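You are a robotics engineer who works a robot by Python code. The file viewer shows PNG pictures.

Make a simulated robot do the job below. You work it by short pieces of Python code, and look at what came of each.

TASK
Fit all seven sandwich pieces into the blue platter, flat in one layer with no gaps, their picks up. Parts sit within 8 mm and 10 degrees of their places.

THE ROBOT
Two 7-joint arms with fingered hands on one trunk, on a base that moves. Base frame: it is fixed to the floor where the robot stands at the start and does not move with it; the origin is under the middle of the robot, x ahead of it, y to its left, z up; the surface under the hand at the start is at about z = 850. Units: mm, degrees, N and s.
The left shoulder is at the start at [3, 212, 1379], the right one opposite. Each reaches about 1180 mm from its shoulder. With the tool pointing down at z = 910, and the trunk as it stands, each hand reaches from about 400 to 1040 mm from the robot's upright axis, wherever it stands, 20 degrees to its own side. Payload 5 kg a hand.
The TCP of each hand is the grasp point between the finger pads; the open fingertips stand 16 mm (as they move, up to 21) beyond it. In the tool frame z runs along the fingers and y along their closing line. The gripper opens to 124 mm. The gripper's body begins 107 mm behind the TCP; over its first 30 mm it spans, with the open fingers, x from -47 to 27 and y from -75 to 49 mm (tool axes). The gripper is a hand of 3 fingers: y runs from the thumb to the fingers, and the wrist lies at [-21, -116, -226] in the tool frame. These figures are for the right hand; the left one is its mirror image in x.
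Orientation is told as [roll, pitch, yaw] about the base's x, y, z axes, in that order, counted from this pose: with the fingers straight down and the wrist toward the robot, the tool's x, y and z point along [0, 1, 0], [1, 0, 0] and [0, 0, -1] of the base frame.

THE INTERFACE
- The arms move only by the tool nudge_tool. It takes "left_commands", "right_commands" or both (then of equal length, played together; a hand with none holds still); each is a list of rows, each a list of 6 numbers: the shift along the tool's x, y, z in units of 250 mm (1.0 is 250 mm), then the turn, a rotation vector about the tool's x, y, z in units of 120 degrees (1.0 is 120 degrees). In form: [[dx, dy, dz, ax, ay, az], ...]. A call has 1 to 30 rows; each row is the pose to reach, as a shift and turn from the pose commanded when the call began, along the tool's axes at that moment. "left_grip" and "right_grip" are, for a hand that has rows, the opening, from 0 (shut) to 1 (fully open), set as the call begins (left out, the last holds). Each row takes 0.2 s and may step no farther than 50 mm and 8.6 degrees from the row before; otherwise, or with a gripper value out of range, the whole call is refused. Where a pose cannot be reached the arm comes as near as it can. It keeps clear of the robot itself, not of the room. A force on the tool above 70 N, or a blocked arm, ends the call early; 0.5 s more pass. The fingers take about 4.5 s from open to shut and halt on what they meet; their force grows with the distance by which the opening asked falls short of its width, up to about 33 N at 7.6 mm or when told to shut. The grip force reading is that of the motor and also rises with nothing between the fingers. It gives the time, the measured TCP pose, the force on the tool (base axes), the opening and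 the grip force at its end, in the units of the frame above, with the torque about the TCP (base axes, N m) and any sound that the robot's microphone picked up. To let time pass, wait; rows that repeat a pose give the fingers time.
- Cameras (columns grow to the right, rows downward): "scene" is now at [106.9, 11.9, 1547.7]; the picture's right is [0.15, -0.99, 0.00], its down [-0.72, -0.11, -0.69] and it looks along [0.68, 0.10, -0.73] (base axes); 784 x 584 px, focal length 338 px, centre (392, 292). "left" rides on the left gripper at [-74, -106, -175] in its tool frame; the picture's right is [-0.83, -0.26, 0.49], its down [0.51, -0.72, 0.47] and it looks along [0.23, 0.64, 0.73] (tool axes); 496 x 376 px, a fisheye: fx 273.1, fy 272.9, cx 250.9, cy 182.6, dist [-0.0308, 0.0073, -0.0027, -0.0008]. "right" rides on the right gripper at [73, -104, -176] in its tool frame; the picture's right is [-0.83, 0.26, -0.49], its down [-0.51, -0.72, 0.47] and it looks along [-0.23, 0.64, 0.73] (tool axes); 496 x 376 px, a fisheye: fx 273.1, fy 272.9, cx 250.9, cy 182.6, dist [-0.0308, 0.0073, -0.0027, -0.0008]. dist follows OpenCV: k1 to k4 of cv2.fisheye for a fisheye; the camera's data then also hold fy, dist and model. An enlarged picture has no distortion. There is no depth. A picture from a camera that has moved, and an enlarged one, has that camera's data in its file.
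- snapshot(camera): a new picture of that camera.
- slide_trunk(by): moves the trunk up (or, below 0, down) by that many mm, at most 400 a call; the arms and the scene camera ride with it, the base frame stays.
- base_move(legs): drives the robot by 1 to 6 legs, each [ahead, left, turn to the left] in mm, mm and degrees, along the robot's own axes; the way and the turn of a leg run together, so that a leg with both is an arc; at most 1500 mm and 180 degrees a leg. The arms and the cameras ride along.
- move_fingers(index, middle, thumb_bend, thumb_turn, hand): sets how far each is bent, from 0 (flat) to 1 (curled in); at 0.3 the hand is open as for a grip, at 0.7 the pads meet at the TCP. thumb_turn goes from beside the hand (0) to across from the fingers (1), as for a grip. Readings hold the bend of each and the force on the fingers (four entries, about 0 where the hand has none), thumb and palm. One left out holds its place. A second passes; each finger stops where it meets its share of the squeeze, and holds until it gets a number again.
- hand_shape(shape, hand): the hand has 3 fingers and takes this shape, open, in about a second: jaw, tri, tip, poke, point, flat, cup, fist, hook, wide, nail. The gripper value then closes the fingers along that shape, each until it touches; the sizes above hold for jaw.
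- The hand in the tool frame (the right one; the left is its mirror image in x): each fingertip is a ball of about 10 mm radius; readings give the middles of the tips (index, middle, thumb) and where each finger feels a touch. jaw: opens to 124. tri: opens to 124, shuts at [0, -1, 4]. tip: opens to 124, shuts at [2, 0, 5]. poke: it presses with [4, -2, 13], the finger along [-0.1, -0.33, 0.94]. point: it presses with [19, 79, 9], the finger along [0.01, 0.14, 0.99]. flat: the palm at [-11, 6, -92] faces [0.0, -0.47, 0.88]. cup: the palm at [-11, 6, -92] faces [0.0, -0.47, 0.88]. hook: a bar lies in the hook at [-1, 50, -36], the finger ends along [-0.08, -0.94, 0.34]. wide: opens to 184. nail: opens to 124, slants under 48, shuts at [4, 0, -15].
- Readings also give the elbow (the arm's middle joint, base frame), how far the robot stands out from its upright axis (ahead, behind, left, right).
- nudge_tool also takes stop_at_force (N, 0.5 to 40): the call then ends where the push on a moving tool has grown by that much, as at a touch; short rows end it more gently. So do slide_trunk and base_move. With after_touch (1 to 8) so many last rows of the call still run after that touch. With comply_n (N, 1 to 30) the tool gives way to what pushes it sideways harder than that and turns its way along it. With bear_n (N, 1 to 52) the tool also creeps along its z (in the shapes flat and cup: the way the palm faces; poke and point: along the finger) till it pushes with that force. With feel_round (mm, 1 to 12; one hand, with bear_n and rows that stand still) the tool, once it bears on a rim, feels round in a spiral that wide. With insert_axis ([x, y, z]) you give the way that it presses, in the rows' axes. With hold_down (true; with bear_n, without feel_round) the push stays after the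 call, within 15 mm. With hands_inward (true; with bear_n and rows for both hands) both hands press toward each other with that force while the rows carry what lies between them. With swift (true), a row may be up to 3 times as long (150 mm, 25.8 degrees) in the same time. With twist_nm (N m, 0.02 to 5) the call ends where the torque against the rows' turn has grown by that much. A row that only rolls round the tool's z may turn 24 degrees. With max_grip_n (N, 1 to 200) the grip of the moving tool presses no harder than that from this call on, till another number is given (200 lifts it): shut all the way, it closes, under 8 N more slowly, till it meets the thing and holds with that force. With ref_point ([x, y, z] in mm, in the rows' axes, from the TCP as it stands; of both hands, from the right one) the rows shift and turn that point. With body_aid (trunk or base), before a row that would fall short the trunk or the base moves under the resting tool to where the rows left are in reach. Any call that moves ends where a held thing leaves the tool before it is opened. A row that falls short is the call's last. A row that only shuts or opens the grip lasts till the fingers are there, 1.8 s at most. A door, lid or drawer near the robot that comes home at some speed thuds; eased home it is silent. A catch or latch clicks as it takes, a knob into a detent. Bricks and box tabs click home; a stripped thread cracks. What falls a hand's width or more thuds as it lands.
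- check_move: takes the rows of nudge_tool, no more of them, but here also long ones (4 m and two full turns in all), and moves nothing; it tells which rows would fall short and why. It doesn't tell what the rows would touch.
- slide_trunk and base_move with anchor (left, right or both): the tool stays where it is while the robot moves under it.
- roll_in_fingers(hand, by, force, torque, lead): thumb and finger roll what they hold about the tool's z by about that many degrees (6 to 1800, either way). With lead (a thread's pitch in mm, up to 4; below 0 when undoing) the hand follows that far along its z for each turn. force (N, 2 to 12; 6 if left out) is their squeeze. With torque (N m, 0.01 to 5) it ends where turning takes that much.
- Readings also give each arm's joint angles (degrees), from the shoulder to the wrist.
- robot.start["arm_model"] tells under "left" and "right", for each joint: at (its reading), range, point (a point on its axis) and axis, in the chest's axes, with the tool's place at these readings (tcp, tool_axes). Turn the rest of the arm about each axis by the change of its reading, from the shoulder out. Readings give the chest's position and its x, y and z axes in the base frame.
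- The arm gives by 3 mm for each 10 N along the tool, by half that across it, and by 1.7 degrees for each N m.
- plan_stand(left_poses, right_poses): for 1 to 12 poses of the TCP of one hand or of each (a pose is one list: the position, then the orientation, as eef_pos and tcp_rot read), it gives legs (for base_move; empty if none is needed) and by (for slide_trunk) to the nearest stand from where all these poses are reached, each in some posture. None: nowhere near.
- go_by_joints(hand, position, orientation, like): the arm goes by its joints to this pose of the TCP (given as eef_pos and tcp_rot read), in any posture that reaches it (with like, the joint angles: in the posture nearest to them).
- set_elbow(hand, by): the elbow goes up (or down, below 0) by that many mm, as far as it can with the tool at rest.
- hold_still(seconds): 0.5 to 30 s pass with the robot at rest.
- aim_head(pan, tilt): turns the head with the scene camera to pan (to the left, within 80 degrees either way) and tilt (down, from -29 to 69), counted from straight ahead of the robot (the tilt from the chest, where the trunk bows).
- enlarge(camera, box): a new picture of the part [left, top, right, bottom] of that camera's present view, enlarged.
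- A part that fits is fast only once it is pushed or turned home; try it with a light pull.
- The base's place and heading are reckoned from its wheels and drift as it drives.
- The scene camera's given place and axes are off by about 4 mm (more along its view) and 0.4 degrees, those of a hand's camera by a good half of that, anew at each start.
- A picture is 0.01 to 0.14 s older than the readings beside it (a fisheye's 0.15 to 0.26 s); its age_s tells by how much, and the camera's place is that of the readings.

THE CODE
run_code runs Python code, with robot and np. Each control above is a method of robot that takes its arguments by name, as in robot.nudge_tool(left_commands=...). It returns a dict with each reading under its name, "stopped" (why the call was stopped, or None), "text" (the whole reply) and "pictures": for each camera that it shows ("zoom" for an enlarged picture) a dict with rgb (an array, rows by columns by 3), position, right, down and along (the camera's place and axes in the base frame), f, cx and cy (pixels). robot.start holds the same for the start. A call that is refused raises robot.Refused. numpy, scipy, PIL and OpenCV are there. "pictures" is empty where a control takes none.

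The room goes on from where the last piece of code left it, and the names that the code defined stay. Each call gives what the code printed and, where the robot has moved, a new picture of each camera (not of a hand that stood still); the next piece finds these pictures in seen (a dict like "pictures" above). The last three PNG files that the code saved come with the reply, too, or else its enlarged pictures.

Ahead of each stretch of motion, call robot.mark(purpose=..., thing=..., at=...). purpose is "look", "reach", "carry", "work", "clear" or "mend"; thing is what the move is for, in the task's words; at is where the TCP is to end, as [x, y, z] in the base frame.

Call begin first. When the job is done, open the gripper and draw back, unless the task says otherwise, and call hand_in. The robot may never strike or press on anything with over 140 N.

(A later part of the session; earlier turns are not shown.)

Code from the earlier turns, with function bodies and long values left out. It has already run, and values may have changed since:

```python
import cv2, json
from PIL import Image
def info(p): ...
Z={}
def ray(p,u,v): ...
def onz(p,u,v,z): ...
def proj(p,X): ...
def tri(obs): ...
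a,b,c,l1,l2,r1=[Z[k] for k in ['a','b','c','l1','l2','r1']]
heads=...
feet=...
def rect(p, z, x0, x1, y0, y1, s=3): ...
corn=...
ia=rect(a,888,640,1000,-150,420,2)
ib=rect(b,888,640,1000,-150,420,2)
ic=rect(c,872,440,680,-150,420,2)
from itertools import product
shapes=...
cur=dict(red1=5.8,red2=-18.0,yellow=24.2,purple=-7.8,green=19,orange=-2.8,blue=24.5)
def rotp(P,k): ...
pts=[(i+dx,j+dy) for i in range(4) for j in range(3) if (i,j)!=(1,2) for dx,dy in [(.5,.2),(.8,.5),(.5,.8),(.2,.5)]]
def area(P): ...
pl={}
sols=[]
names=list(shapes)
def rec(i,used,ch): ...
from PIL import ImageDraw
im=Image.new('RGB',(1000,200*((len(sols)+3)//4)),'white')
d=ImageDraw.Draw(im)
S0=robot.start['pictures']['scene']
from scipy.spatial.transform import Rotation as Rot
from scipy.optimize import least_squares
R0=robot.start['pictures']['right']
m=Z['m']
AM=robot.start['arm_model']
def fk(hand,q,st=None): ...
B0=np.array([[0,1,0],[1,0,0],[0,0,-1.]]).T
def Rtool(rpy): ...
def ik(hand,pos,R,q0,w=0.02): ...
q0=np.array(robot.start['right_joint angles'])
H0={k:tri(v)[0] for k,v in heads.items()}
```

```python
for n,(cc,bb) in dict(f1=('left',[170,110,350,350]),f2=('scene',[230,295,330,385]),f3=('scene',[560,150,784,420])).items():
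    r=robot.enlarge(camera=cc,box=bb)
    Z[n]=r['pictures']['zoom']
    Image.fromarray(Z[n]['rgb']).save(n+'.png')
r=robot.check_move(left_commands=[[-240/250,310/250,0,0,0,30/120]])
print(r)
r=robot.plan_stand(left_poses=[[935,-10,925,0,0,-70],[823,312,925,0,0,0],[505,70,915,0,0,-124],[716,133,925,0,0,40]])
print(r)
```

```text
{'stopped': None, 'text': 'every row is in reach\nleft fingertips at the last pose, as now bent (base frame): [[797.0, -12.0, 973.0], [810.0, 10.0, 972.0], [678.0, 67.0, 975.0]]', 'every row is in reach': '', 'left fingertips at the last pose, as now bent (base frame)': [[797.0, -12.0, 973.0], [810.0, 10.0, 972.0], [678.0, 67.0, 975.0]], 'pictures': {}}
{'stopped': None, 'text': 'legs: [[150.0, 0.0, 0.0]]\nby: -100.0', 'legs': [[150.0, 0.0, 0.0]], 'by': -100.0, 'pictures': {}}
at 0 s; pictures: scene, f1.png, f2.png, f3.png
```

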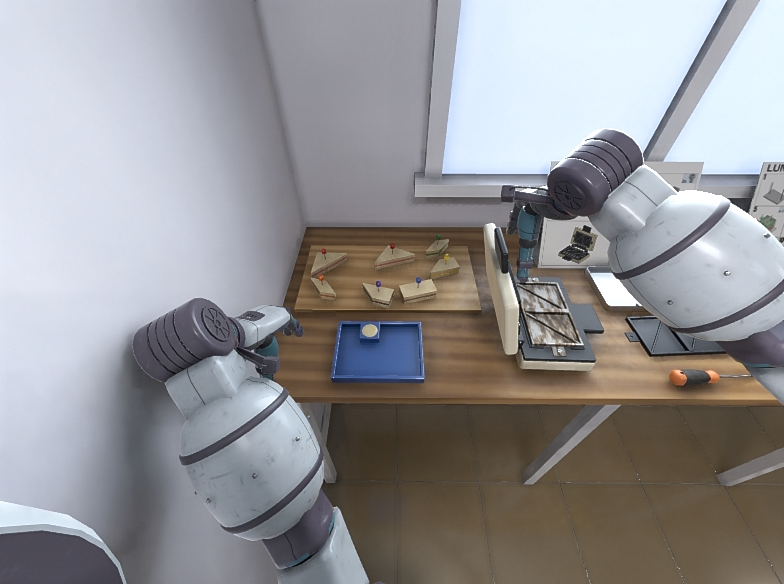

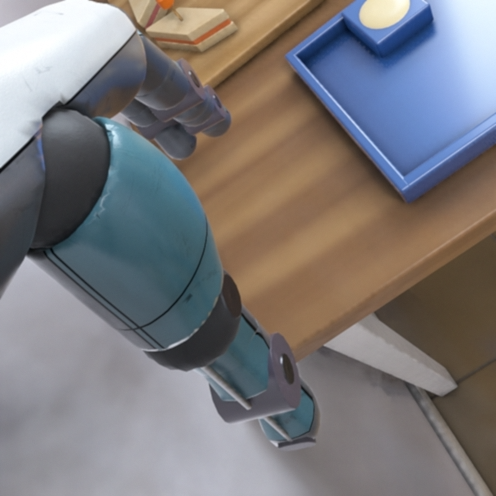

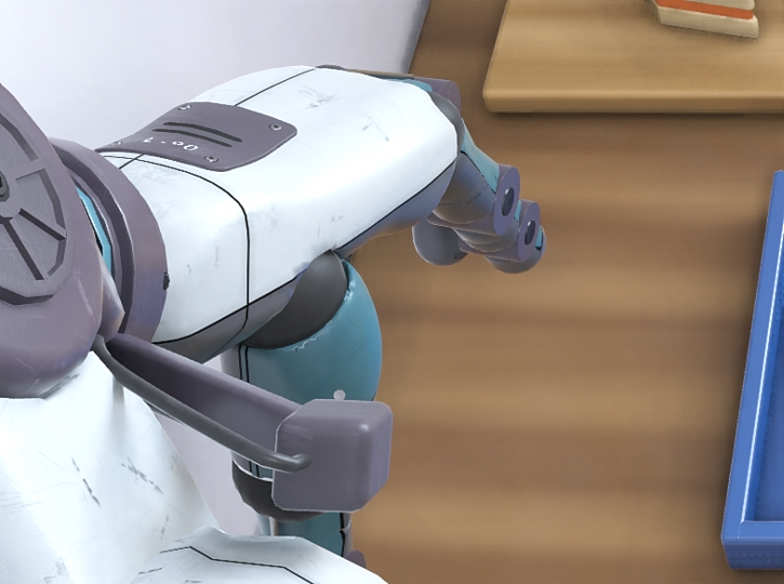

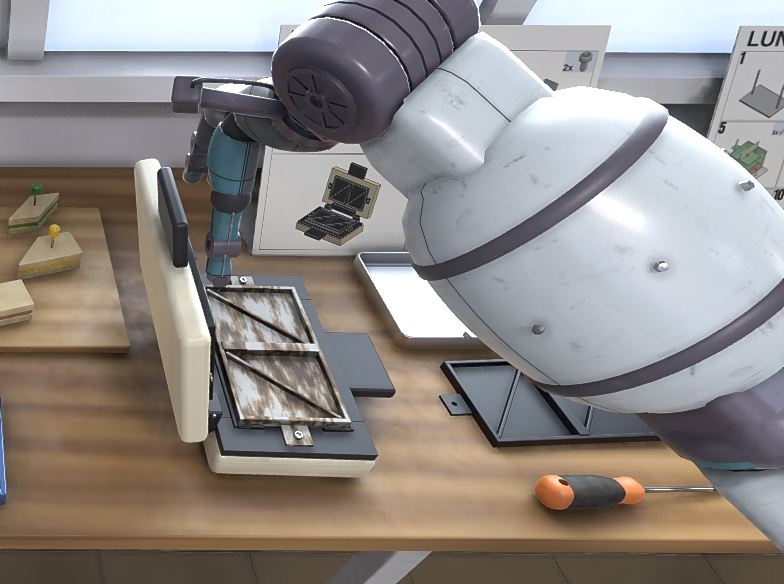

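```python
def centroid(P):
    P=np.array(P,float);Q=np.roll(P,-1,0);cr=P[:,0]*Q[:,1]-P[:,1]*Q[:,0]
    return ((P+Q)*cr[:,None]).sum(0)/(3*cr.sum())
SOL={n:(k,Q,centroid(Q)) for n,k,Q in sols[0]}
def R2(d): t=np.radians(d); return np.array([[np.cos(t),-np.sin(t)],[np.sin(t),np.cos(t)]])
pc=np.array([549,104.]);pa=8.2
dyaw=dict(red1=92,red2=-64,yellow=74,purple=-164,green=79,orange=11,blue=-16)
PL={n:np.r_[pc+R2(pa-90)@((SOL[n][2]-[2,1.5])*48),915] for n in SOL}
print(PL)
qn=np.array([57.3,30,-55,110,35,-85,45.])
print(fk('left',robot.start['right_joint angles'])[0:2])
def walld(p): return ((np.array([685.6,396])-p[:2])@np.array([-np.sin(np.radians(8.1)),np.cos(np.radians(8.1))]))
for sh in ([70,-280,0],):
  sh=np.array(sh)
  for n in SOL:
    print(n)
    for dy in ([dyaw[n]] if n!='green' else [79,-101]):
     for yaw in range(-120,61,15):
        q,e=ik('left',H0[n]+[0,0,5]-sh,Rtool([0,0,yaw]),qn)
        q2,e2=ik('left',PL[n]-sh,Rtool([0,0,yaw+dy]),qn)
        if e<1 and e2<1:
            P=fk('left',q)[2]+sh;P2=fk('left',q2)[2]+sh
            print('  ',yaw,q.round(0),'wall',round(walld(P[3])),round(walld(P[5])),'|',yaw+dy,q2.round(0),'wall',round(walld(P2[3])),round(walld(P2[5])))
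```

```text
[ 30.  74. -45. 116.  89. -46. -38.] wall -64 217
   15 [ 52.  46. -46.  82.  35. -64.  44.] wall 88 293 | -49 [ 39.  79. -59. 120.  75. -36. -12.] wall -73 225
   30 [ 52.  43. -46.  82.  27. -73.  59.] wall 106 324 | -34 [ 42.  80. -64. 124.  54. -36.  19.] wall -75 240
   45 [ 53.  40. -46.  81.  21. -83.  72.] wall 129 353 | -19 [ 39.  79. -62. 127.  37. -43.  45.] wall -74 262
   60 [ 55.  36. -46.  77.  18. -92.  83.] wall 157 378 | -4 [ 36.  77. -59. 130.  27. -55.  64.] wall -68 289
yellow
   -120 [  67.   20.  -37.   39.   76. -105. -109.] wall 292 375 | -46 [ 36.  85. -56. 107. 101. -34. -38.] wall -88 94
   -105 [ 62.  23. -35.  49.  78. -98. -94.] wall 259 355 | -31 [ 42.  87. -65. 112.  80. -27.  -7.] wall -91 111
   -90 [ 58.  27. -33.  57.  78. -89. -78.] wall 228 342 | -16 [ 43.  87. -67. 116.  54. -29.  30.] wall -92 134
   -75 [ 54.  30. -34.  65.  77. -80. -62.] wall 199 336 | -1 [ 42.  87. -66. 119.  37. -38.  57.] wall -91 161
   -60 [ 52.  34. -36.  73.  74. -71. -45.] wall 170 338 | 14 [ 40.  85. -64. 122.  30. -51.  75.] wall -87 191
   -45 [ 51.  38. -42.  79.  68. -63. -24.] wall 141 348 | 29 [ 38.  81. -60. 123.  27. -64.  88.] wall -81 222
   -30 [ 52.  41. -48.  84.  58. -58.  -1.] wall 122 365 | 44 [ 35.  77. -55. 123.  27. -78.  99.] wall -70 251
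   -15 [ 53.  42. -50.  88.  46. -60.  22.] wall 118 388 | 59 [ 31.  71. -49. 122.  28. -91. 107.] wall -53 277
   0 [ 52.  40. -51.  90.  34. -66.  40.] wall 128 416 | 74 [  24.   63.  -36.  120.   26. -105.  112.] wall -23 297
   15 [ 52.  38. -50.  91.  26. -75.  55.] wall 147 446 | 89 [  32.   61.  -43.  116.   32. -113.  126.] wall -12 311
   30 [ 52.  34. -50.  90.  20. -85.  68.] wall 171 477 | 104 [  52.   64.  -66.  112.   47. -113.  147.] wall -13 318
   45 [ 53.  31. -50.  87.  15. -94.  80.] wall 200 506 | 119 [  63.   63.  -77.  107.   60. -113.  163.] wall -4 316
purple
   -120 [  50.   42.  -32.   67.   86. -109. -107.] wall 111 186 | -284 [  50.   63.  -74.  131.   35. -113.  139.] wall -7 406
   -105 [  46.   43.  -27.   71.   87. -102.  -94.] wall 96 166 | -269 [  67.   61.  -90.  127.   49. -113.  159.] wall 9 419
   -30 [ 37.  65. -42.  98.  73. -48.  -8.] wall -26 176 | -194 [  58.   58.  -70.  109.   88. -113. -142.] wall 22 371
   -15 [ 42.  68. -50. 102.  58. -46.  19.] wall -35 199 | -179 [  48.   57.  -58.  107.   91. -113. -131.] wall 20 343
   0 [ 41.  67. -49. 105.  44. -53.  42.] wall -31 227 | -164 [  40.   56.  -46.  106.   93. -112. -120.] wall 19 312
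   15 [ 39.  64. -47. 107.  35. -64.  58.] wall -19 257 | -149 [  34.   57.  -39.  105.   95. -107. -110.] wall 12 282
   30 [ 38.  60. -44. 108.  28. -76.  71.] wall -1 288 | -134 [  28.   57.  -31.  106.   96. -101.  -99.] wall 3 253
   45 [ 38.  55. -42. 107.  24. -88.  82.] wall 24 317 | -119 [ 21.  58. -23. 108.  96. -94. -89.] wall -5 228
   60 [  38.   50.  -40.  104.   20. -100.   91.] wall 54 342 | -104 [ 13.  56. -14. 110.  92. -89. -78.] wall -4 208
green
   -75 [ 67.  20. -31.  34.  73. -81. -79.] wall 285 321 | 4 [ 40.  87. -68. 130.  24. -48.  74.] wall -92 216
   -60 [ 62.  25. -33.  48.  72. -73. -59.] wall 245 323 | 19 [ 37.  84. -65. 131.  22. -61.  88.] wall -86 247
   -45 [ 59.  29. -38.  57.  68. -65. -38.] wall 213 333 | 34 [ 35.  80. -61. 132.  22. -75.  99.] wall -77 277
   -30 [ 58.  33. -44.  64.  61. -58. -15.] wall 187 350 | 49 [ 31.  74. -54. 131.  24. -89. 108.] wall -63 306
   -15 [ 59.  35. -49.  70.  50. -57.   9.] wall 174 373 | 64 [  25.   67.  -45.  130.   24. -103.  114.] wall -40 330
   0 [ 58.  34. -51.  73.  38. -61.  30.] wall 177 401 | 79 [  28.   63.  -45.  127.   28. -113.  125.] wall -20 348
   15 [ 58.  32. -51.  73.  29. -68.  48.] wall 191 431 | 94 [  53.   66.  -72.  123.   44. -113.  149.] wall -19 360
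   30 [ 59.  30. -51.  72.  22. -77.  62.] wall 213 461 | 109 [  64.   64.  -83.  119.   57. -113.  165.] wall -9 364
   -75 [ 67.  20. -31.  34.  73. -81. -79.] wall 285 321 | -176 [  48.   61.  -56.  101.   91. -113. -137.] wall 1 275
   -60 [ 62.  25. -33.  48.  72. -73. -59.] wall 245 323 | -161 [  39.   59.  -43.  100.   93. -112. -126.] wall 2 245
   -45 [ 59.  29. -38.  57.  68. -65. -38.] wall 213 333 | -146 [  33.   59.  -35.   99.   95. -108. -115.] wall -2 214
   -30 [ 58.  33. -44.  64.  61. -58. -15.] wall 187 350 | -131 [  26.   59.  -26.  100.   96. -103. -104.] wall -6 186
   -15 [ 59.  35. -49.  70.  50. -57.   9.] wall 174 373 | -116 [ 18.  56. -15. 101.  95. -99. -93.] wall -3 162
   0 [ 58.  34. -51.  73.  38. -61.  30.] wall 177 401 | -101 [ 11.  52.  -4. 104.  90. -96. -82.] wall 10 143
   15 [ 58.  32. -51.  73.  29. -68.  48.] wall 191 431 | -86 [  5.  48.   4. 107.  86. -92. -71.] wall 23 132
   30 [ 59.  30. -51.  72.  22. -77.  62.] wall 213 461 | -71 [ 31.  83. -50. 111. 109. -45. -63.] wall -85 128
   45 [ 60.  26. -52.  69.  17. -85.  75.] wall 241 490 | -56 [ 39.  87. -62. 115. 101. -33. -44.] wall -91 132
   60 [ 62.  23. -52.  64.  15. -93.  87.] wall 272 516 | -41 [ 43.  89. -68. 119.  81. -26. -13.] wall -94 144
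orange
   -120 [  56.   46.  -33.   50.   84. -113. -125.] wall 84 35 | -109 [ 21.  54. -17. 100.  93. -96. -87.] wall 9 176
   -105 [  51.   47.  -25.   54.   85. -108. -111.] wall 71 14 | -94 [ 14.  53.  -8. 103.  90. -90. -75.] wall 11 161
   -90 [  45.   49.  -19.   59.   87. -100.  -97.] wall 56 1 | -79 [  8.  51.  -1. 107.  85. -85. -63.] wall 14 153
   -75 [ 39.  50. -14.  66.  87. -92. -83.] wall 42 -5 | -64 [ 28.  79. -44. 111. 100. -45. -50.] wall -78 153
   -60 [ 32.  52.  -9.  72.  85. -83. -68.] wall 28 -3 | -49 [ 38.  83. -59. 116.  89. -33. -26.] wall -85 161
   -45 [ 26.  54.  -7.  79.  82. -74. -52.] wall 12 7 | -34 [ 42.  85. -66. 120.  66. -30.   7.] wall -88 176
   -30 [ 22.  59. -10.  85.  79. -62. -33.] wall -14 24 | -19 [ 41.  85. -66. 124.  43. -35.  39.] wall -88 198
   -15 [ 35.  74. -42.  90.  79. -41.  -6.] wall -61 48 | -4 [ 39.  84. -64. 127.  31. -45.  62.] wall -86 225
   0 [ 42.  76. -52.  95.  62. -40.  24.] wall -66 75 | 11 [ 37.  81. -62. 129.  25. -58.  78.] wall -80 254
   15 [ 41.  75. -51.  98.  48. -48.  48.] wall -63 105 | 26 [ 34.  77. -58. 130.  23. -72.  90.] wall -70 285
   30 [ 40.  73. -48. 100.  39. -59.  65.] wall -55 136 | 41 [ 31.  71. -52. 130.  23. -86.  99.] wall -53 315
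   45 [ 38.  69. -44. 100.  34. -72.  78.] wall -41 165 | 56 [  26.   64.  -44.  128.   22. -100.  106.] wall -28 341
   60 [ 37.  64. -40.  99.  30. -84.  88.] wall -20 191 | 71 [  22.   56.  -36.  126.   19. -113.  111.] wall 9 363
blue
   -120 [  53.   35.  -35.   68.   85. -106. -100.] wall 162 291 | -136 [  40.   48.  -35.   90.   91. -109. -105.] wall 66 267
   -105 [ 49.  37. -31.  73.  85. -98. -87.] wall 142 271 | -121 [  35.   49.  -29.   92.   92. -102.  -94.] wall 55 241
   -90 [ 45.  40. -29.  78.  84. -90. -73.] wall 120 258 | -106 [ 30.  50. -24.  95.  91. -94. -82.] wall 42 221
   -75 [ 42.  43. -29.  84.  82. -80. -59.] wall 96 252 | -91 [ 25.  52. -20.  99.  90. -85. -70.] wall 27 207
   -60 [ 40.  47. -31.  90.  79. -69. -42.] wall 68 254 | -76 [ 21.  55. -19. 104.  87. -75. -57.] wall 6 200
   -45 [ 41.  53. -39.  95.  73. -59. -22.] wall 38 264 | -61 [ 23.  65. -30. 108.  86. -57. -40.] wall -36 202
   -30 [ 44.  57. -47. 100.  62. -53.   3.] wall 19 281 | -46 [ 37.  74. -52. 113.  78. -41. -15.] wall -60 212
   -15 [ 45.  57. -50. 103.  48. -56.  27.] wall 17 304 | -31 [ 42.  76. -60. 117.  59. -38.  14.] wall -65 228
   0 [ 43.  55. -48. 106.  37. -64.  45.] wall 27 332 | -16 [ 40.  76. -59. 120.  43. -45.  40.] wall -64 251
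   15 [ 42.  52. -47. 107.  28. -74.  60.] wall 45 362 | -1 [ 37.  73. -55. 123.  32. -55.  59.] wall -57 278
   30 [ 42.  48. -46. 107.  22. -86.  72.] wall 70 393 | 14 [ 34.  69. -52. 125.  26. -68.  73.] wall -45 308
   45 [ 42.  44. -45. 105.  18. -96.  83.] wall 99 422 | 29 [ 32.  64. -48. 125.  22. -82.  84.] wall -24 339
   60 [  43.   39.  -44.  102.   14. -107.   92.] wall 131 447 | 44 [ 30.  58. -44. 124.  20. -96.  92.] wall 4 368
at 0 s; pictures: none, as the robot has not moved
```

```python
def swivel(P):
    S,E,W=P[1],P[3],P[5]
    n=(W-S)/np.linalg.norm(W-S); d=np.array([0,0,-1.]); d=d-n*(d@n); d/=np.linalg.norm(d); l=np.cross(n,d)
    e=E-S
    return np.degrees(np.arctan2(e@l,e@d))
def iksw(pos,R,sw,q0,st=None):
    lo,hi=np.array(AM['left']['range']).T
    def f(q):
        p,T,P=fk('left',q,st)
        return np.r_[p-pos,Rot.from_matrix(T@R.T).as_rotvec()*300,(swivel(P)-sw)]
    s=least_squares(f,q0,max_nfev=40)
    return s.x,np.linalg.norm(s.fun)
print('start swivel',swivel(fk('left',robot.start['left_joint angles'])[2]),swivel(fk('right',robot.start['right_joint angles'])[2]))
sh=np.array([50,-280,0])
for nm,p in [('plat green',PL['green']+[0,0,70]),('orange',H0['orange']),('purple',H0['purple']+[0,0,70]),('green',H0['green'])]:
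    print(nm)
    for sw in (0,25,45):
        s=''
        for yaw in (-120,-90,-60,-30,0,30,60):
            q,e=iksw(p-sh,Rtool([0,0,yaw]),sw,np.array([20,30,-10,110,35,-85,10.]))
            P=fk('left',q)[2]+sh
            s+=f' {yaw}:q6 {q[5]:.0f} w{walld(P[3]):.0f}{"!" if e>1 else ""};'
        print('  ',sw,s)
```

```text
start swivel -25.060216370282433 -58.37941106066762
plat green
   0  -120:q6 -153 w290; -90:q6 -140 w281; -60:q6 -126 w289; -30:q6 -114 w310; 0:q6 -104 w336; 30:q6 -102 w353; 60:q6 -108 w361;
   25  -120:q6 -136 w154; -90:q6 -121 w143; -60:q6 -108 w145; -30:q6 -98 w159; 0:q6 -94 w174; 30:q6 -101 w182; 60:q6 -115 w190;
   45  -120:q6 -120 w59; -90:q6 -105 w45; -60:q6 -91 w42; -30:q6 -83 w48; 0:q6 -84 w56; 30:q6 -96 w62; 60:q6 -116 w72;
orange
   0  -120:q6 -129 w209; -90:q6 -121 w199; -60:q6 -109 w206; -30:q6 -97 w228; 0:q6 -87 w258; 30:q6 -84 w285; 60:q6 -89 w304;
   25  -120:q6 -123 w156; -90:q6 -112 w130; -60:q6 -98 w119; -30:q6 -85 w124; 0:q6 -79 w139; 30:q6 -81 w157; 60:q6 -93 w174;
   45  -120:q6 -116 w118; -90:q6 -103 w81; -60:q6 -87 w56; -30:q6 -74 w48; 0:q6 -69 w53; 30:q6 -76 w65; 60:q6 -92 w82;
purple
   0  -120:q6 -138 w284; -90:q6 -126 w271; -60:q6 -113 w274; -30:q6 -102 w291; 0:q6 -95 w315; 30:q6 -95 w339; 60:q6 -102 w360;
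   25  -120:q6 -127 w193; -90:q6 -113 w167; -60:q6 -100 w155; -30:q6 -90 w158; 0:q6 -88 w172; 30:q6 -95 w191; 60:q6 -108 w215;
   45  -120:q6 -117 w130; -90:q6 -101 w95; -60:q6 -86 w73; -30:q6 -77 w66; 0:q6 -79 w72; 30:q6 -91 w90; 60:q6 -108 w117;
green
   0  -120:q6 -97 w365!; -90:q6 -86 w349!; -60:q6 -83 w347; -30:q6 -76 w361; 0:q6 -72 w384; 30:q6 -75 w411; 60:q6 -86 w437;
   25  -120:q6 -95 w365!; -90:q6 -84 w348!; -60:q6 -77 w296; -30:q6 -69 w279; 0:q6 -69 w289; 30:q6 -78 w317; 60:q6 -90 w359;
   45  -120:q6 -94 w365!; -90:q6 -82 w348!; -60:q6 -71 w262; -30:q6 -61 w224; 0:q6 -64 w226; 30:q6 -76 w256; 60:q6 -91 w307;
at 0 s; pictures: none, as the robot has not moved
```

```python
def zoom(cam,X,half,P=None):
    P=P or robot.snapshot(camera=cam)['pictures'][cam]
    u,v=proj(P,X)[0]; H,W=P['rgb'].shape[:2]
    hx=half*(784/584 if cam=='scene' else 1)
    box=[int(max(0,u-hx)),int(max(0,v-half)),int(min(W,u+hx)),int(min(H,v+half))]
    return robot.enlarge(camera=cam,box=box)['pictures']['zoom']
ZS={}
for k in H0:
    ZS[k]=zoom('scene',np.r_[onz(*feet[k][0],888)[:2],886],20,S0)
for k in ['blue','purple']:
    Image.fromarray(ZS[k]['rgb']).save(k+'.png'); print(info(ZS[k]))
ZS['cup']=zoom('scene',[590,170,865],20,S0);Image.fromarray(ZS['cup']['rgb']).save('cup.png')
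```

```text
{'position': array([ 106.9,   11.9, 1547.7]), 'right': array([ 0.1, -1. ,  0. ]), 'down': array([-0.7, -0.1, -0.7]), 'along': array([ 0.7,  0.1, -0.7]), 'f': 4927.4, 'cx': 19.7, 'cy': 350.4, 'age_s': 0.04, 'rgb': (584, 784, 3)}
{'position': array([ 106.9,   11.9, 1547.7]), 'right': array([ 0.1, -1. ,  0. ]), 'down': array([-0.7, -0.1, -0.7]), 'along': array([ 0.7,  0.1, -0.7]), 'f': 4927.4, 'cx': 589.1, 'cy': 292.0, 'age_s': 0.04, 'rgb': (584, 784, 3)}
at 0 s; pictures: blue.png, purple.png, cup.png
```

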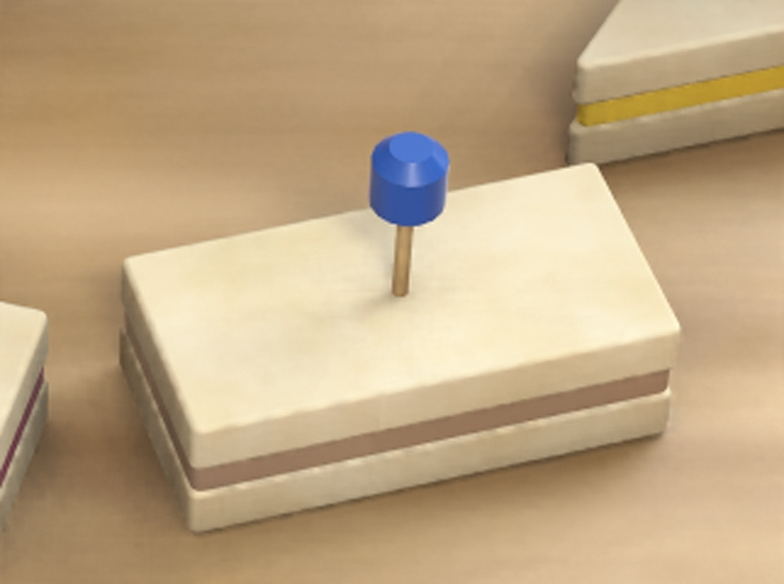

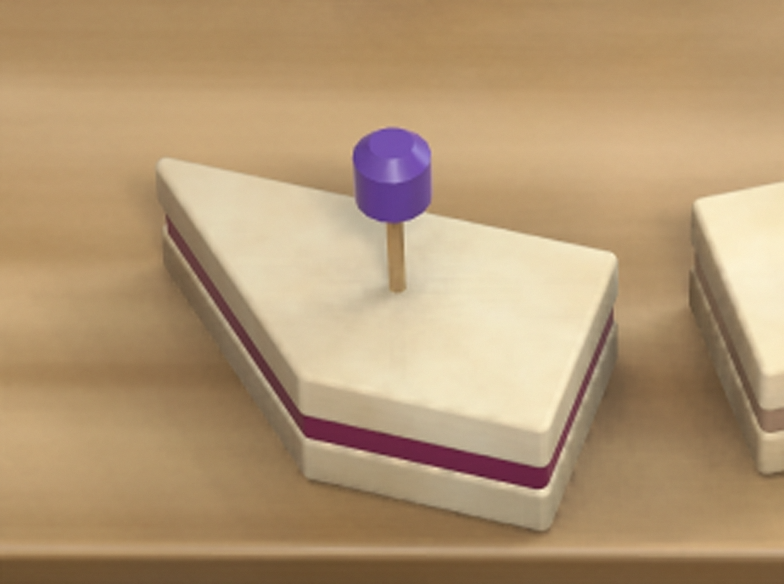

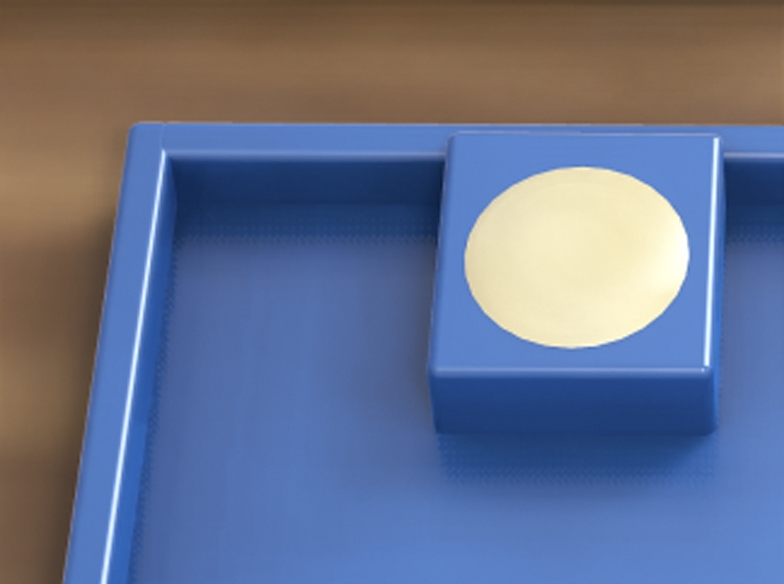

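```python
def zat(p,xy,v):
    zs=np.arange(820,960,0.1); q=proj(p,np.c_[np.tile(xy,(len(zs),1)),zs]); i=np.argmin(abs(q[:,1]-v)); return round(zs[i],1),round(q[i,0],1)
p=ZS['blue']; f=onz(p,400,291,888); print([zat(p,f[:2],v) for v in (147,163,198)], 'dia',78/p['f']*((f+[0,0,30]-p['position'])@p['along']))
f=onz(p,194,433,888); print([zat(p,f[:2],v) for v in (470,492,534)])
p=ZS['purple']; f=onz(p,398,287,888); print([zat(p,f[:2],v) for v in (142,158,194)])
f=onz(p,548,429,888); print([zat(p,f[:2],v) for v in (469,490,533)])
p=ZS['cup']; f=onz(p,570,369,874); print('cup',zat(p,f[:2],434)); f=onz(p,300,155,870); print('wall',zat(p,f[:2],204))
f=onz(c,380,475,870); print('outer',zat(c,f[:2],506))
from scipy.ndimage import map_coordinates, gaussian_filter
def inset(P,g):
    P=np.array(P,float);n=len(P);out=[]
    for i in range(n):
        e1=P[i]-P[i-1];e2=P[(i+1)%n]-P[i]
        n1=np.array([-e1[1],e1[0]])/np.linalg.norm(e1);n2=np.array([-e2[1],e2[0]])/np.linalg.norm(e2)
        out.append(P[i]+g*(n1+n2)/(1+n1@n2))
    return np.array(out)
U=48.;G=1.0;TH=25.
def poly(n,g=None,u=None):
    P=np.array(shapes[n],float); return inset((P-centroid(P))*(u or U),G if g is None else g)
# pose: [x,y,z(top),ang,(tilt x, tilt y)]; ang = angle of the u axis from base -y
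def Rpose(ps):
    t=list(ps[4:6])+[0] if len(ps)>4 else [0,0,0]
    return Rot.from_rotvec(np.radians(t)).as_matrix()@Rot.from_euler('z',ps[3]-90,degrees=True).as_matrix()
def tf(ps,X): return np.array(X,float)@Rpose(ps).T+np.array(ps[:3])
def piece_segs(n,ps,cam,g=None):
    P=poly(n,g);S=[]
    o=Rpose(ps).T@(cam['position']-np.array(ps[:3]))
    for i in range(len(P)):
        A,B=P[i],P[(i+1)%len(P)];e=B-A;nn=np.array([e[1],-e[0]])
        S.append([np.r_[A,0],np.r_[B,0]])
        if nn@(o[:2]-A)>0:
            S.append([np.r_[A,-TH],np.r_[B,-TH]]);S.append([np.r_[A,0],np.r_[A,-TH]]);S.append([np.r_[B,0],np.r_[B,-TH]])
    S.append([[0,0,0],[0,0,KZ[2]]])
    t=np.linspace(0,2*np.pi,17)
    for z in KZ[:2]:
        for i in range(16): S.append([[7*np.cos(t[i]),7*np.sin(t[i]),z],[7*np.cos(t[i+1]),7*np.sin(t[i+1]),z]])
    return [tf(ps,s) for s in S]
KZ=[23,32,36]
def draw(p,segs,name=None,sc=1,col=(0,255,0)):
    im=cv2.resize(p['rgb'],None,fx=sc,fy=sc,interpolation=cv2.INTER_CUBIC)
    for s in segs:
        X=np.linspace(s[0],s[1],6)
        if ((X-p['position'])@p['along']).min()<10: continue
        q=((proj(p,X)+.5)*sc-.5)
        cv2.polylines(im,[(q*16).astype(np.int32)],False,col,1,cv2.LINE_AA,4)
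    if name: Image.fromarray(im).save(name)
    return im
PS={k:np.r_[onz(*feet[k][0],888),cur[k]] for k in H0}
ims=[draw(ZS[k],piece_segs(k,PS[k],ZS[k])) for k in H0]
Image.fromarray(np.vstack([np.hstack(ims[:2]),np.hstack(ims[2:4])])).save('o1.png')
Image.fromarray(np.vstack([np.hstack(ims[4:6]),np.hstack([ims[6],ims[6]*0])])).save('o2.png')
```

```text
[(np.float64(925.4), np.float64(411.9)), (np.float64(921.3), np.float64(410.6)), (np.float64(912.4), np.float64(407.7))] dia 14.15630384224998
[(np.float64(877.9), np.float64(192.8)), (np.float64(871.9), np.float64(191.9)), (np.float64(860.2), np.float64(190.3))]
[(np.float64(925.6), np.float64(392.2)), (np.float64(921.6), np.float64(392.8)), (np.float64(912.4), np.float64(394.3))]
[(np.float64(877.1), np.float64(548.5)), (np.float64(871.3), np.float64(548.7)), (np.float64(859.3), np.float64(549.1))]
cup (np.float64(855.1), np.float64(575.5))
wall (np.float64(855.9), np.float64(307.2))
outer (np.float64(848.2), np.float64(381.9))
at 0 s; pictures: o1.png, o2.png
```

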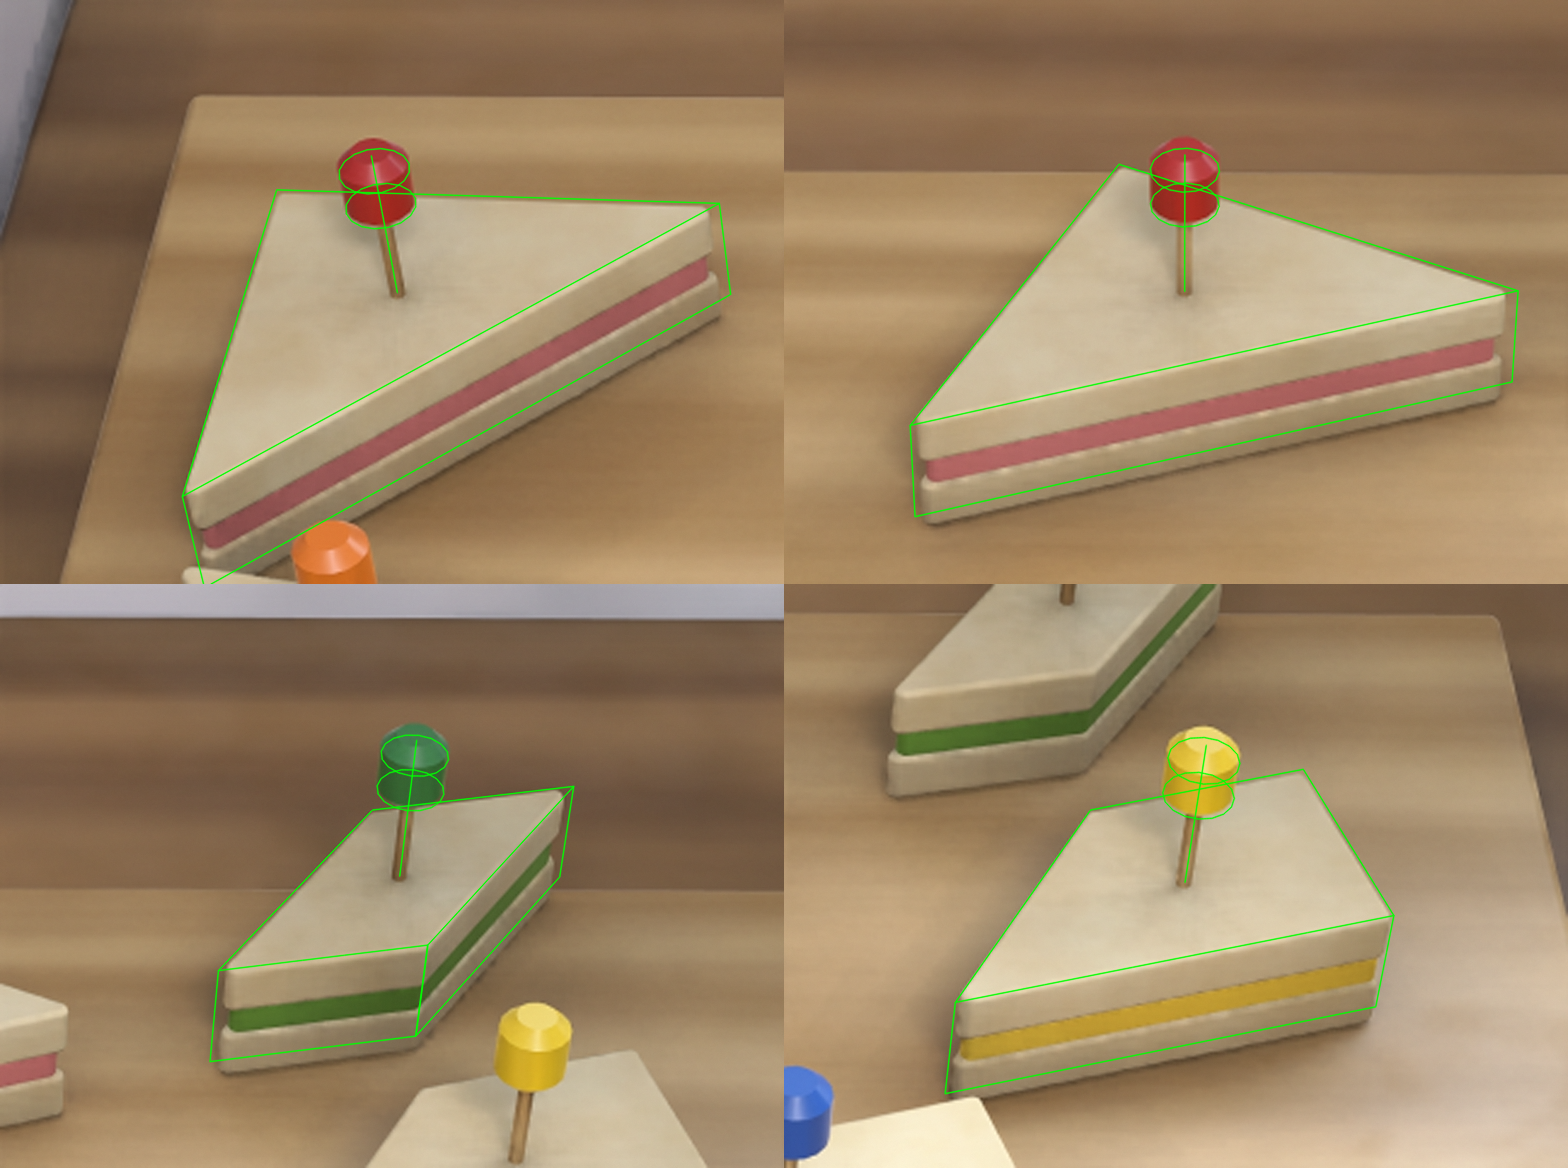

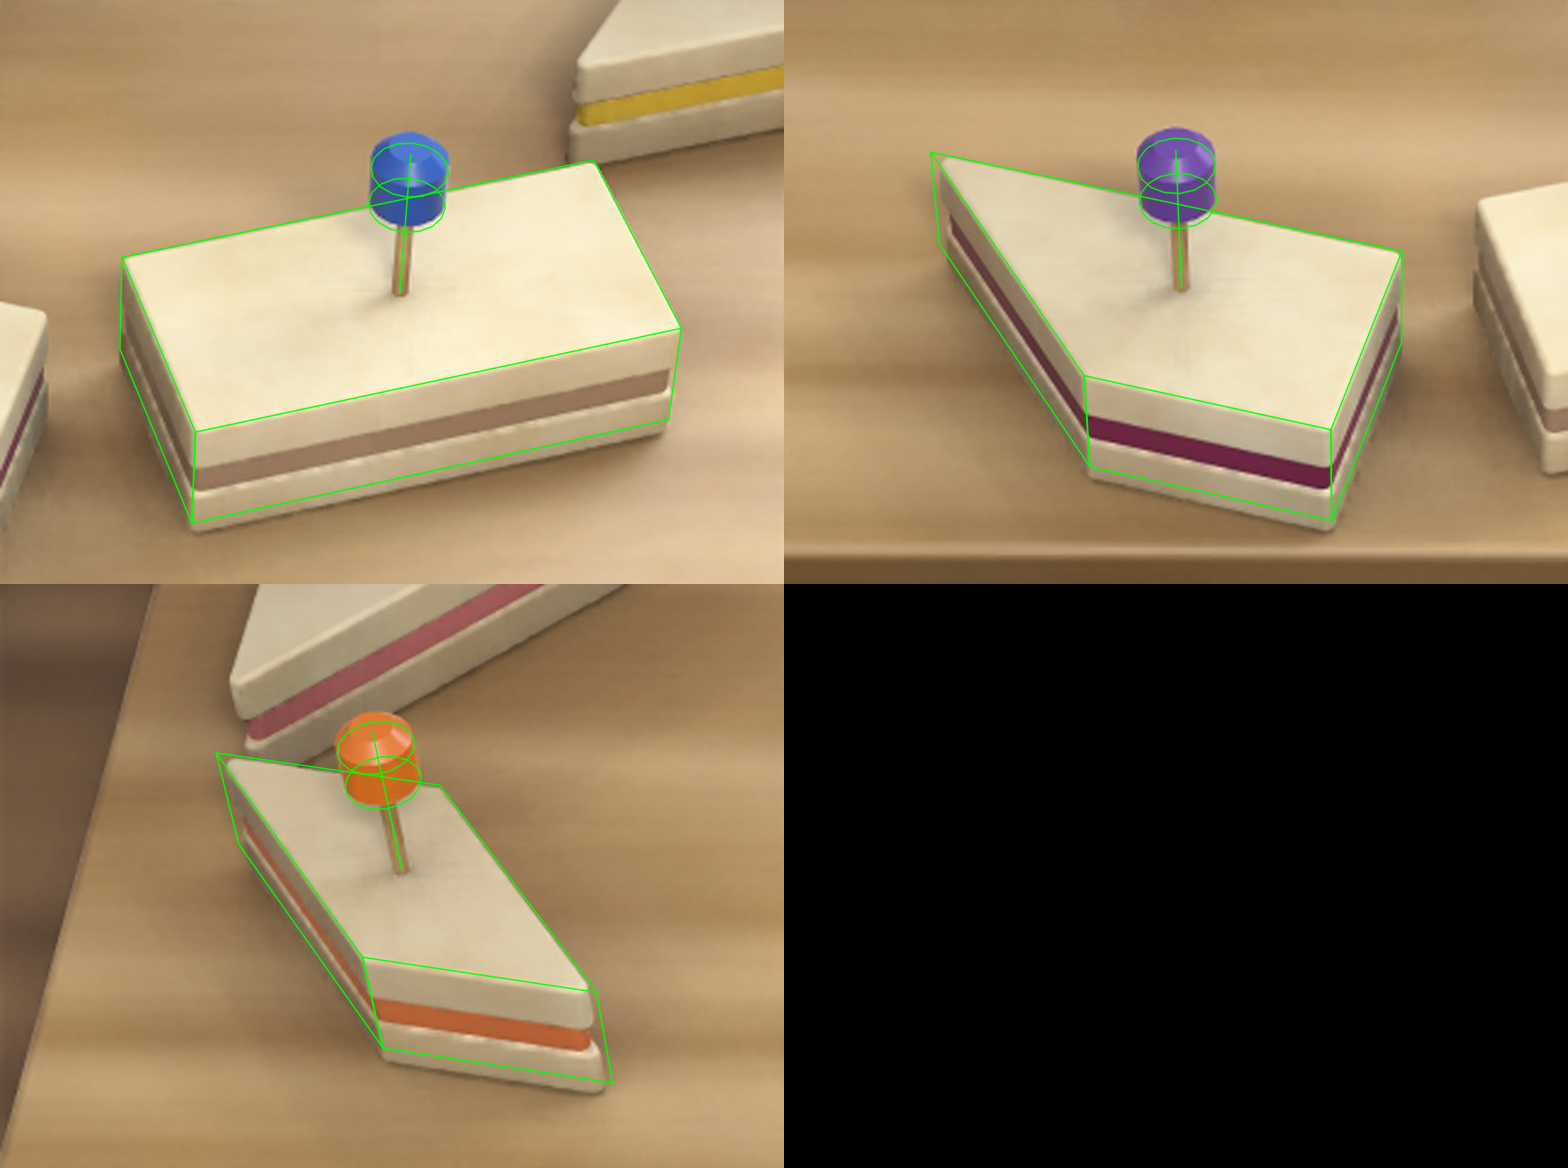

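```python
TH=28.;KZ=[24.4,34,38]
robot.mark(purpose='look',thing='floor to the right, before a side step',at=robot.start['left_eef_pos'])
st=robot.aim_head(pan=-50,tilt=48)
print(st['text'])
```

```text
t: 1.7
left_eef_pos: [429.9, 272.6, 977.6]
left_tcp_rot: [0.0, 0.1, 0.0]
left_wrist_force: [-1.2, -0.3, 0.2]
left_torque: [-0.01, 0.01, -0.01]
left_grip_width: 123.6
left_grasp_force: 0.1
left_shape: jaw
left_bend: [0.3, 0.3, 0.3, 0.97]
left_finger forces: [0.0, 0.0, 0.0, 0.1, 0.1, 0.1]
left_fingertips: [[-8.7, 70.1, 3.9], [15.6, 71.3, 4.5], [0.4, -72.1, 2.5]]
left_joint angles: [10.6, -22.5, 26.7, 142.3, -2.4, -103.1, -34.8]
left_elbow: [66.0, 43.4, 934.5]
right_eef_pos: [673.4, -168.6, 1107.2]
right_tcp_rot: [0.0, 0.0, 0.0]
right_wrist_force: [0.5, -0.6, 0.4]
right_torque: [-0.03, -0.02, -0.03]
right_grip_width: 123.9
right_grasp_force: 0.0
right_shape: jaw
right_bend: [0.3, 0.3, 0.3, 0.97]
right_finger forces: [0.0, 0.0, 0.0, 0.1, 0.0, 0.0]
right_fingertips: [[9.3, 71.2, 4.1], [-16.2, 72.1, 5.2], [0.5, -72.1, 2.0]]
right_joint angles: [57.3, 41.9, -45.6, 114.9, 38.5, -91.9, 49.8]
right_elbow: [306.6, -510.9, 1163.4]
trunk travel left (down, up): [-563.0, 0.0]
robot x, y, heading: [-0.2, 0.2, 0.4]
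stands out: [769.0, 260.0, 352.0, 606.0]
chest position: [-16.6, -0.3, 1381.0]
chest axes: [[0.9931, 0.0, -0.1172], [0.0, 1.0, 0.0], [0.1172, 0.0, 0.9931]]
head pan, tilt: [-50.0, 48.1]
at 2 s; pictures: scene
```

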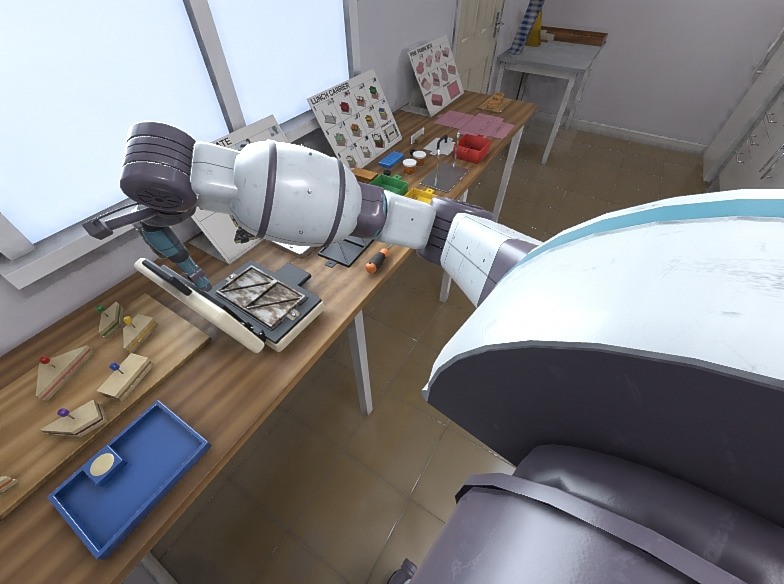

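```python
print('placard foot',onz(Z['f3'],258,253,850), 'top right',*tri([(Z['f3'],610,25),(seen['scene'],273,115)]))
Rz=lambda d: Rot.from_euler('z',d,degrees=True).as_matrix()
def fake(x,y,h):
    return {'chest position':Rz(h)@np.array(robot.start['chest position'])+[x,y,0],'chest axes':(Rz(h)@np.array(robot.start['chest axes']).T).T}
SOL={n:(k,Q,centroid(Q)) for n,k,Q in sols[1]}
dyaw=dict(red1=-88,red2=116,yellow=74,purple=-164,green=79,orange=11,blue=-16)
PL={n:np.r_[pc+R2(pa-90)@((SOL[n][2]-[2,1.5])*48),920] for n in SOL}
gy=dict(blue=20,purple=78,red1=45,yellow=-35,red2=-50,orange=30,green=-35)
fs=fake(75,-365,7.8)
lo,hi=np.array(AM['left']['range']).T
for n in gy:
    for nm,p,yaw in [('pick',H0[n]+[0,0,5],gy[n]),('pick+',H0[n]+[0,0,65],gy[n]),('place+',PL[n]+[0,0,70],gy[n]+dyaw[n])]:
        s=''
        for sw in (-15,0,15,30,45):
            q,e=iksw(p,Rtool([0,0,yaw]),sw,np.array([20,30,-10,110,35,-85,10.]),fs)
            P=fk('left',q,fs)[2]
            s+=f' {sw}: m{np.minimum(q-lo,hi-q).min():.0f} w{walld(P[3]):.0f} z{P[3][2]:.0f}{"!" if e>1 else ""};'
        print(n,nm,yaw,s)
```

```text
placard foot [ 926.8 -324.9  850. ] top right [1092.1 -683.2 1127.9] [1.6 1.6]
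blue pick 20  -15: m15 w511 z957; 0: m26 w427 z947; 15: m30 w342 z957; 30: m32 w261 z988; 45: m36 w191 z1037;
blue pick+ 20  -15: m15 w510 z972; 0: m23 w423 z961; 15: m23 w336 z972; 30: m26 w254 z1005; 45: m30 w182 z1057;
blue place+ 4  -15: m12 w493 z938; 0: m14 w402 z926; 15: m19 w308 z938; 30: m24 w218 z974; 45: m24 w137 z1032;
purple pick 78  -15: m16 w500 z975; 0: m17 w422 z965; 15: m12 w343 z975; 30: m9 w268 z1004; 45: m9 w202 z1051;
purple pick+ 78  -15: m17 w500 z991; 0: m11 w419 z980; 15: m6 w337 z991; 30: m3 w260 z1022; 45: m3 w193 z1070;
purple place+ -86  -15: m-33 w436 z963; 0: m-25 w356 z951; 15: m-14 w274 z963; 30: m-2 w194 z997; 45: m11 w122 z1050;
red1 pick 45  -15: m31 w371 z1061; 0: m38 w321 z1054; 15: m43 w269 z1061; 30: m44 w220 z1082; 45: m46 w176 z1114;
red1 pick+ 45  -15: m32 w369 z1076; 0: m38 w316 z1069; 15: m37 w261 z1076; 30: m38 w209 z1098; 45: m41 w163 z1133;
red1 place+ -43  -15: m-10 w464 z945; 0: m-2 w379 z933; 15: m7 w290 z945; 30: m18 w205 z980; 45: m27 w128 z1037;
yellow pick -35  -15: m19 w477 z1030; 0: m28 w414 z1022; 15: m34 w350 z1030; 30: m40 w290 z1054; 45: m48 w238 z1091;
yellow pick+ -35  -15: m19 w478 z1046; 0: m23 w412 z1038; 15: m28 w345 z1046; 30: m35 w283 z1071; 45: m43 w228 z1111;
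yellow place+ 39  -15: m19 w472 z941; 0: m17 w385 z929; 15: m17 w295 z941; 30: m19 w208 z977; 45: m23 w130 z1034;
red2 pick -50  -15: m25 w361 z1135; 0: m27 w328 z1131; 15: m31 w295 z1135; 30: m36 w263 z1148; 45: m41 w235 z1168;
red2 pick+ -50  -15: m19 w364 z1145; 0: m22 w327 z1140; 15: m26 w288 z1145; 30: m32 w252 z1160; 45: m37 w220 z1184;
red2 place+ 66  -15: m15 w506 z926; 0: m10 w412 z914; 15: m6 w316 z926; 30: m4 w222 z963; 45: m5 w138 z1022;
orange pick 30  -15: m28 w394 z991; 0: m34 w329 z982; 15: m36 w260 z991; 30: m39 w194 z1019; 45: m43 w134 z1063;
orange pick+ 30  -15: m28 w386 z1008; 0: m28 w318 z998; 15: m29 w248 z1008; 30: m33 w181 z1037; 45: m38 w120 z1084;
orange place+ 41  -15: m14 w513 z927; 0: m14 w418 z914; 15: m13 w320 z927; 30: m14 w225 z964; 45: m17 w141 z1023;
green pick -35  -15: m23 w444 z1111; 0: m29 w403 z1106; 15: m35 w362 z1111; 30: m41 w323 z1126; 45: m46 w289 z1151;
green pick+ -35  -15: m23 w447 z1123; 0: m29 w402 z1117; 15: m36 w356 z1123; 30: m42 w313 z1140; 45: m48 w276 z1168;
green place+ 44  -15: m15 w510 z924; 0: m13 w416 z912; 15: m12 w318 z924; 30: m13 w224 z961; 45: m15 w139 z1021;
at 2 s; pictures: none, as the robot has not moved
```

```python
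def show(st):
    q=st['left_joint angles'];P=fk('left',q,st)[2]
    print('stopped',st['stopped'],'t',st['t'],'pos',st['left_eef_pos'],'rot',st['left_tcp_rot'],'F',st['left_wrist_force'],'w',st['left_grip_width'],'gf',st['left_grasp_force'])
    print('  q',q,'elbow',st['left_elbow'],'sw %.0f wall %.0f'%(swivel(P),walld(np.array(st['left_elbow']))),'chest',st['chest position'])
    print('  tips',st['left_fingertips'],'ff',st['left_finger forces'],[ (k,v) for k,v in st.items() if k not in robot.start])
robot.mark(purpose='reach',thing='sandwich pieces (a stand with room for the left arm)',at=[464,-35,978])
st=robot.base_move(legs=[[48,-370,7.6]])
show(st);print(st['robot x, y, heading'],st['right_eef_pos'])
st=robot.aim_head(pan=33,tilt=43)
print(info(st['pictures']['scene']))
```

```text
stopped None t 5.4 pos [460.5, -26.8, 977.7] rot [0.0, 0.0, 8.8] F [-0.5, -0.5, -0.6] w 123.6 gf 0.0
  q [10.6, -22.5, 26.7, 142.3, -2.4, -103.1, -34.8] elbow [133.5, -307.5, 932.6] sw -25 wall 619 chest [61.0, -364.4, 1380.7]
  tips [[-8.7, 70.1, 3.9], [15.6, 71.3, 4.5], [0.4, -72.1, 2.5]] ff [0.1, 0.0, 0.2, 0.1, 0.0, 0.0] []
[78.6, -361.0, 8.9] [768.0, -422.0, 1107.1]
Traceback (most recent call last):
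  File "code14", line 10, in <module>
    print(info(st['pictures']['scene']))
               ~~~~~~~~~~~~~~^^^^^^^^^
KeyError: 'scene'
at 7 s; pictures: scene, right, left
```

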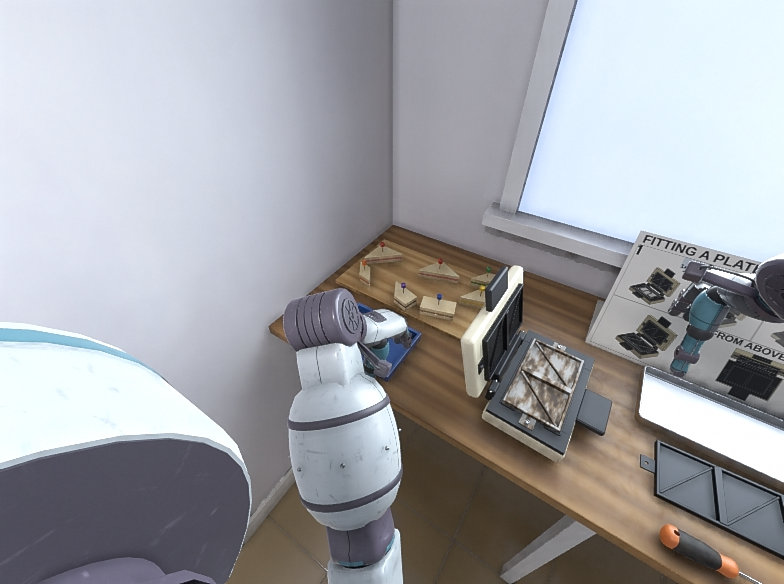

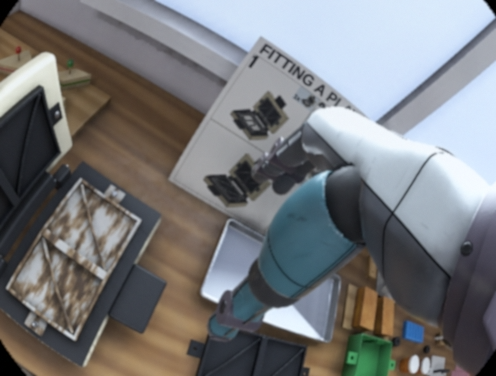

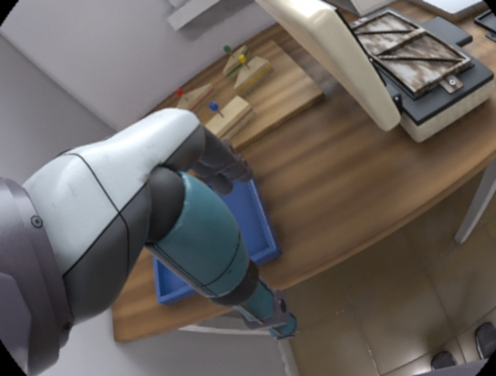

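```python
S1=seen['scene'];L1=seen['left'];print(info(S1));print(info(L1))
ZS1={k:zoom('scene',PS[k][:3],18,S1) for k in ['blue','purple','red1','red2','orange']}
ZL1=dict(a=zoom('left',[800,20,890],50,L1),p=zoom('left',[500,100,870],75,L1))
def plat_segs(ps):
    S=[]
    def loop(P,z):
        for i in range(len(P)): S.append([np.r_[P[i],z],np.r_[P[(i+1)%len(P)],z]])
    a,b=PD['a'],PD['b'];w=PD['w']
    I=np.array([[-a,-b],[a,-b],[a,b],[-a,b]]);O=I+np.sign(I)*w
    loop(I,0);loop(O,0);loop(I,-PD['h'])
    C=np.array([[-48+PD['c'],24+PD['c']],[-PD['c'],24+PD['c']],[-PD['c'],b],[-48+PD['c'],b]]);loop(C,PD['ch'])
    return [tf(ps,s) for s in S]
PD=dict(a=97,b=73,w=8,h=14,c=0,ch=4)
PP=np.array([550,109,870,8.2])
ims=[draw(ZS1[k],piece_segs(k,PS[k],ZS1[k])) for k in ZS1]
Image.fromarray(np.vstack([np.hstack(ims[:2]),np.hstack(ims[2:4])])).save('o1.png')
allsegs=lambda p:sum([piece_segs(k,PS[k],p) for k in PS],[])+plat_segs(PP)
Image.fromarray(np.hstack([draw(p,allsegs(p),sc=1.5) for p in ZL1.values()])).save('o2.png')
draw(c,plat_segs(PP),'o3.png',sc=2);
```

```text
{'position': array([ 166.4, -300.9, 1553. ]), 'right': array([ 0.7, -0.7,  0. ]), 'down': array([-0.5, -0.5, -0.7]), 'along': array([ 0.5,  0.5, -0.7]), 'f': 337.5, 'cx': 392.0, 'cy': 292.0, 'age_s': 0.028, 'rgb': (584, 784, 3)}
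{'position': array([ 367.6, -115.8, 1153. ]), 'right': array([-0.1, -0.9, -0.5]), 'down': array([-0.8,  0.4, -0.5]), 'along': array([ 0.6,  0.3, -0.7]), 'f': 273.1, 'cx': 250.9, 'cy': 182.6, 'fy': 272.9, 'dist': array([-0.,  0., -0., -0.]), 'model': 'fisheye', 'age_s': 0.187, 'rgb': (376, 496, 3)}
at 7 s; pictures: o1.png, o2.png, o3.png
```

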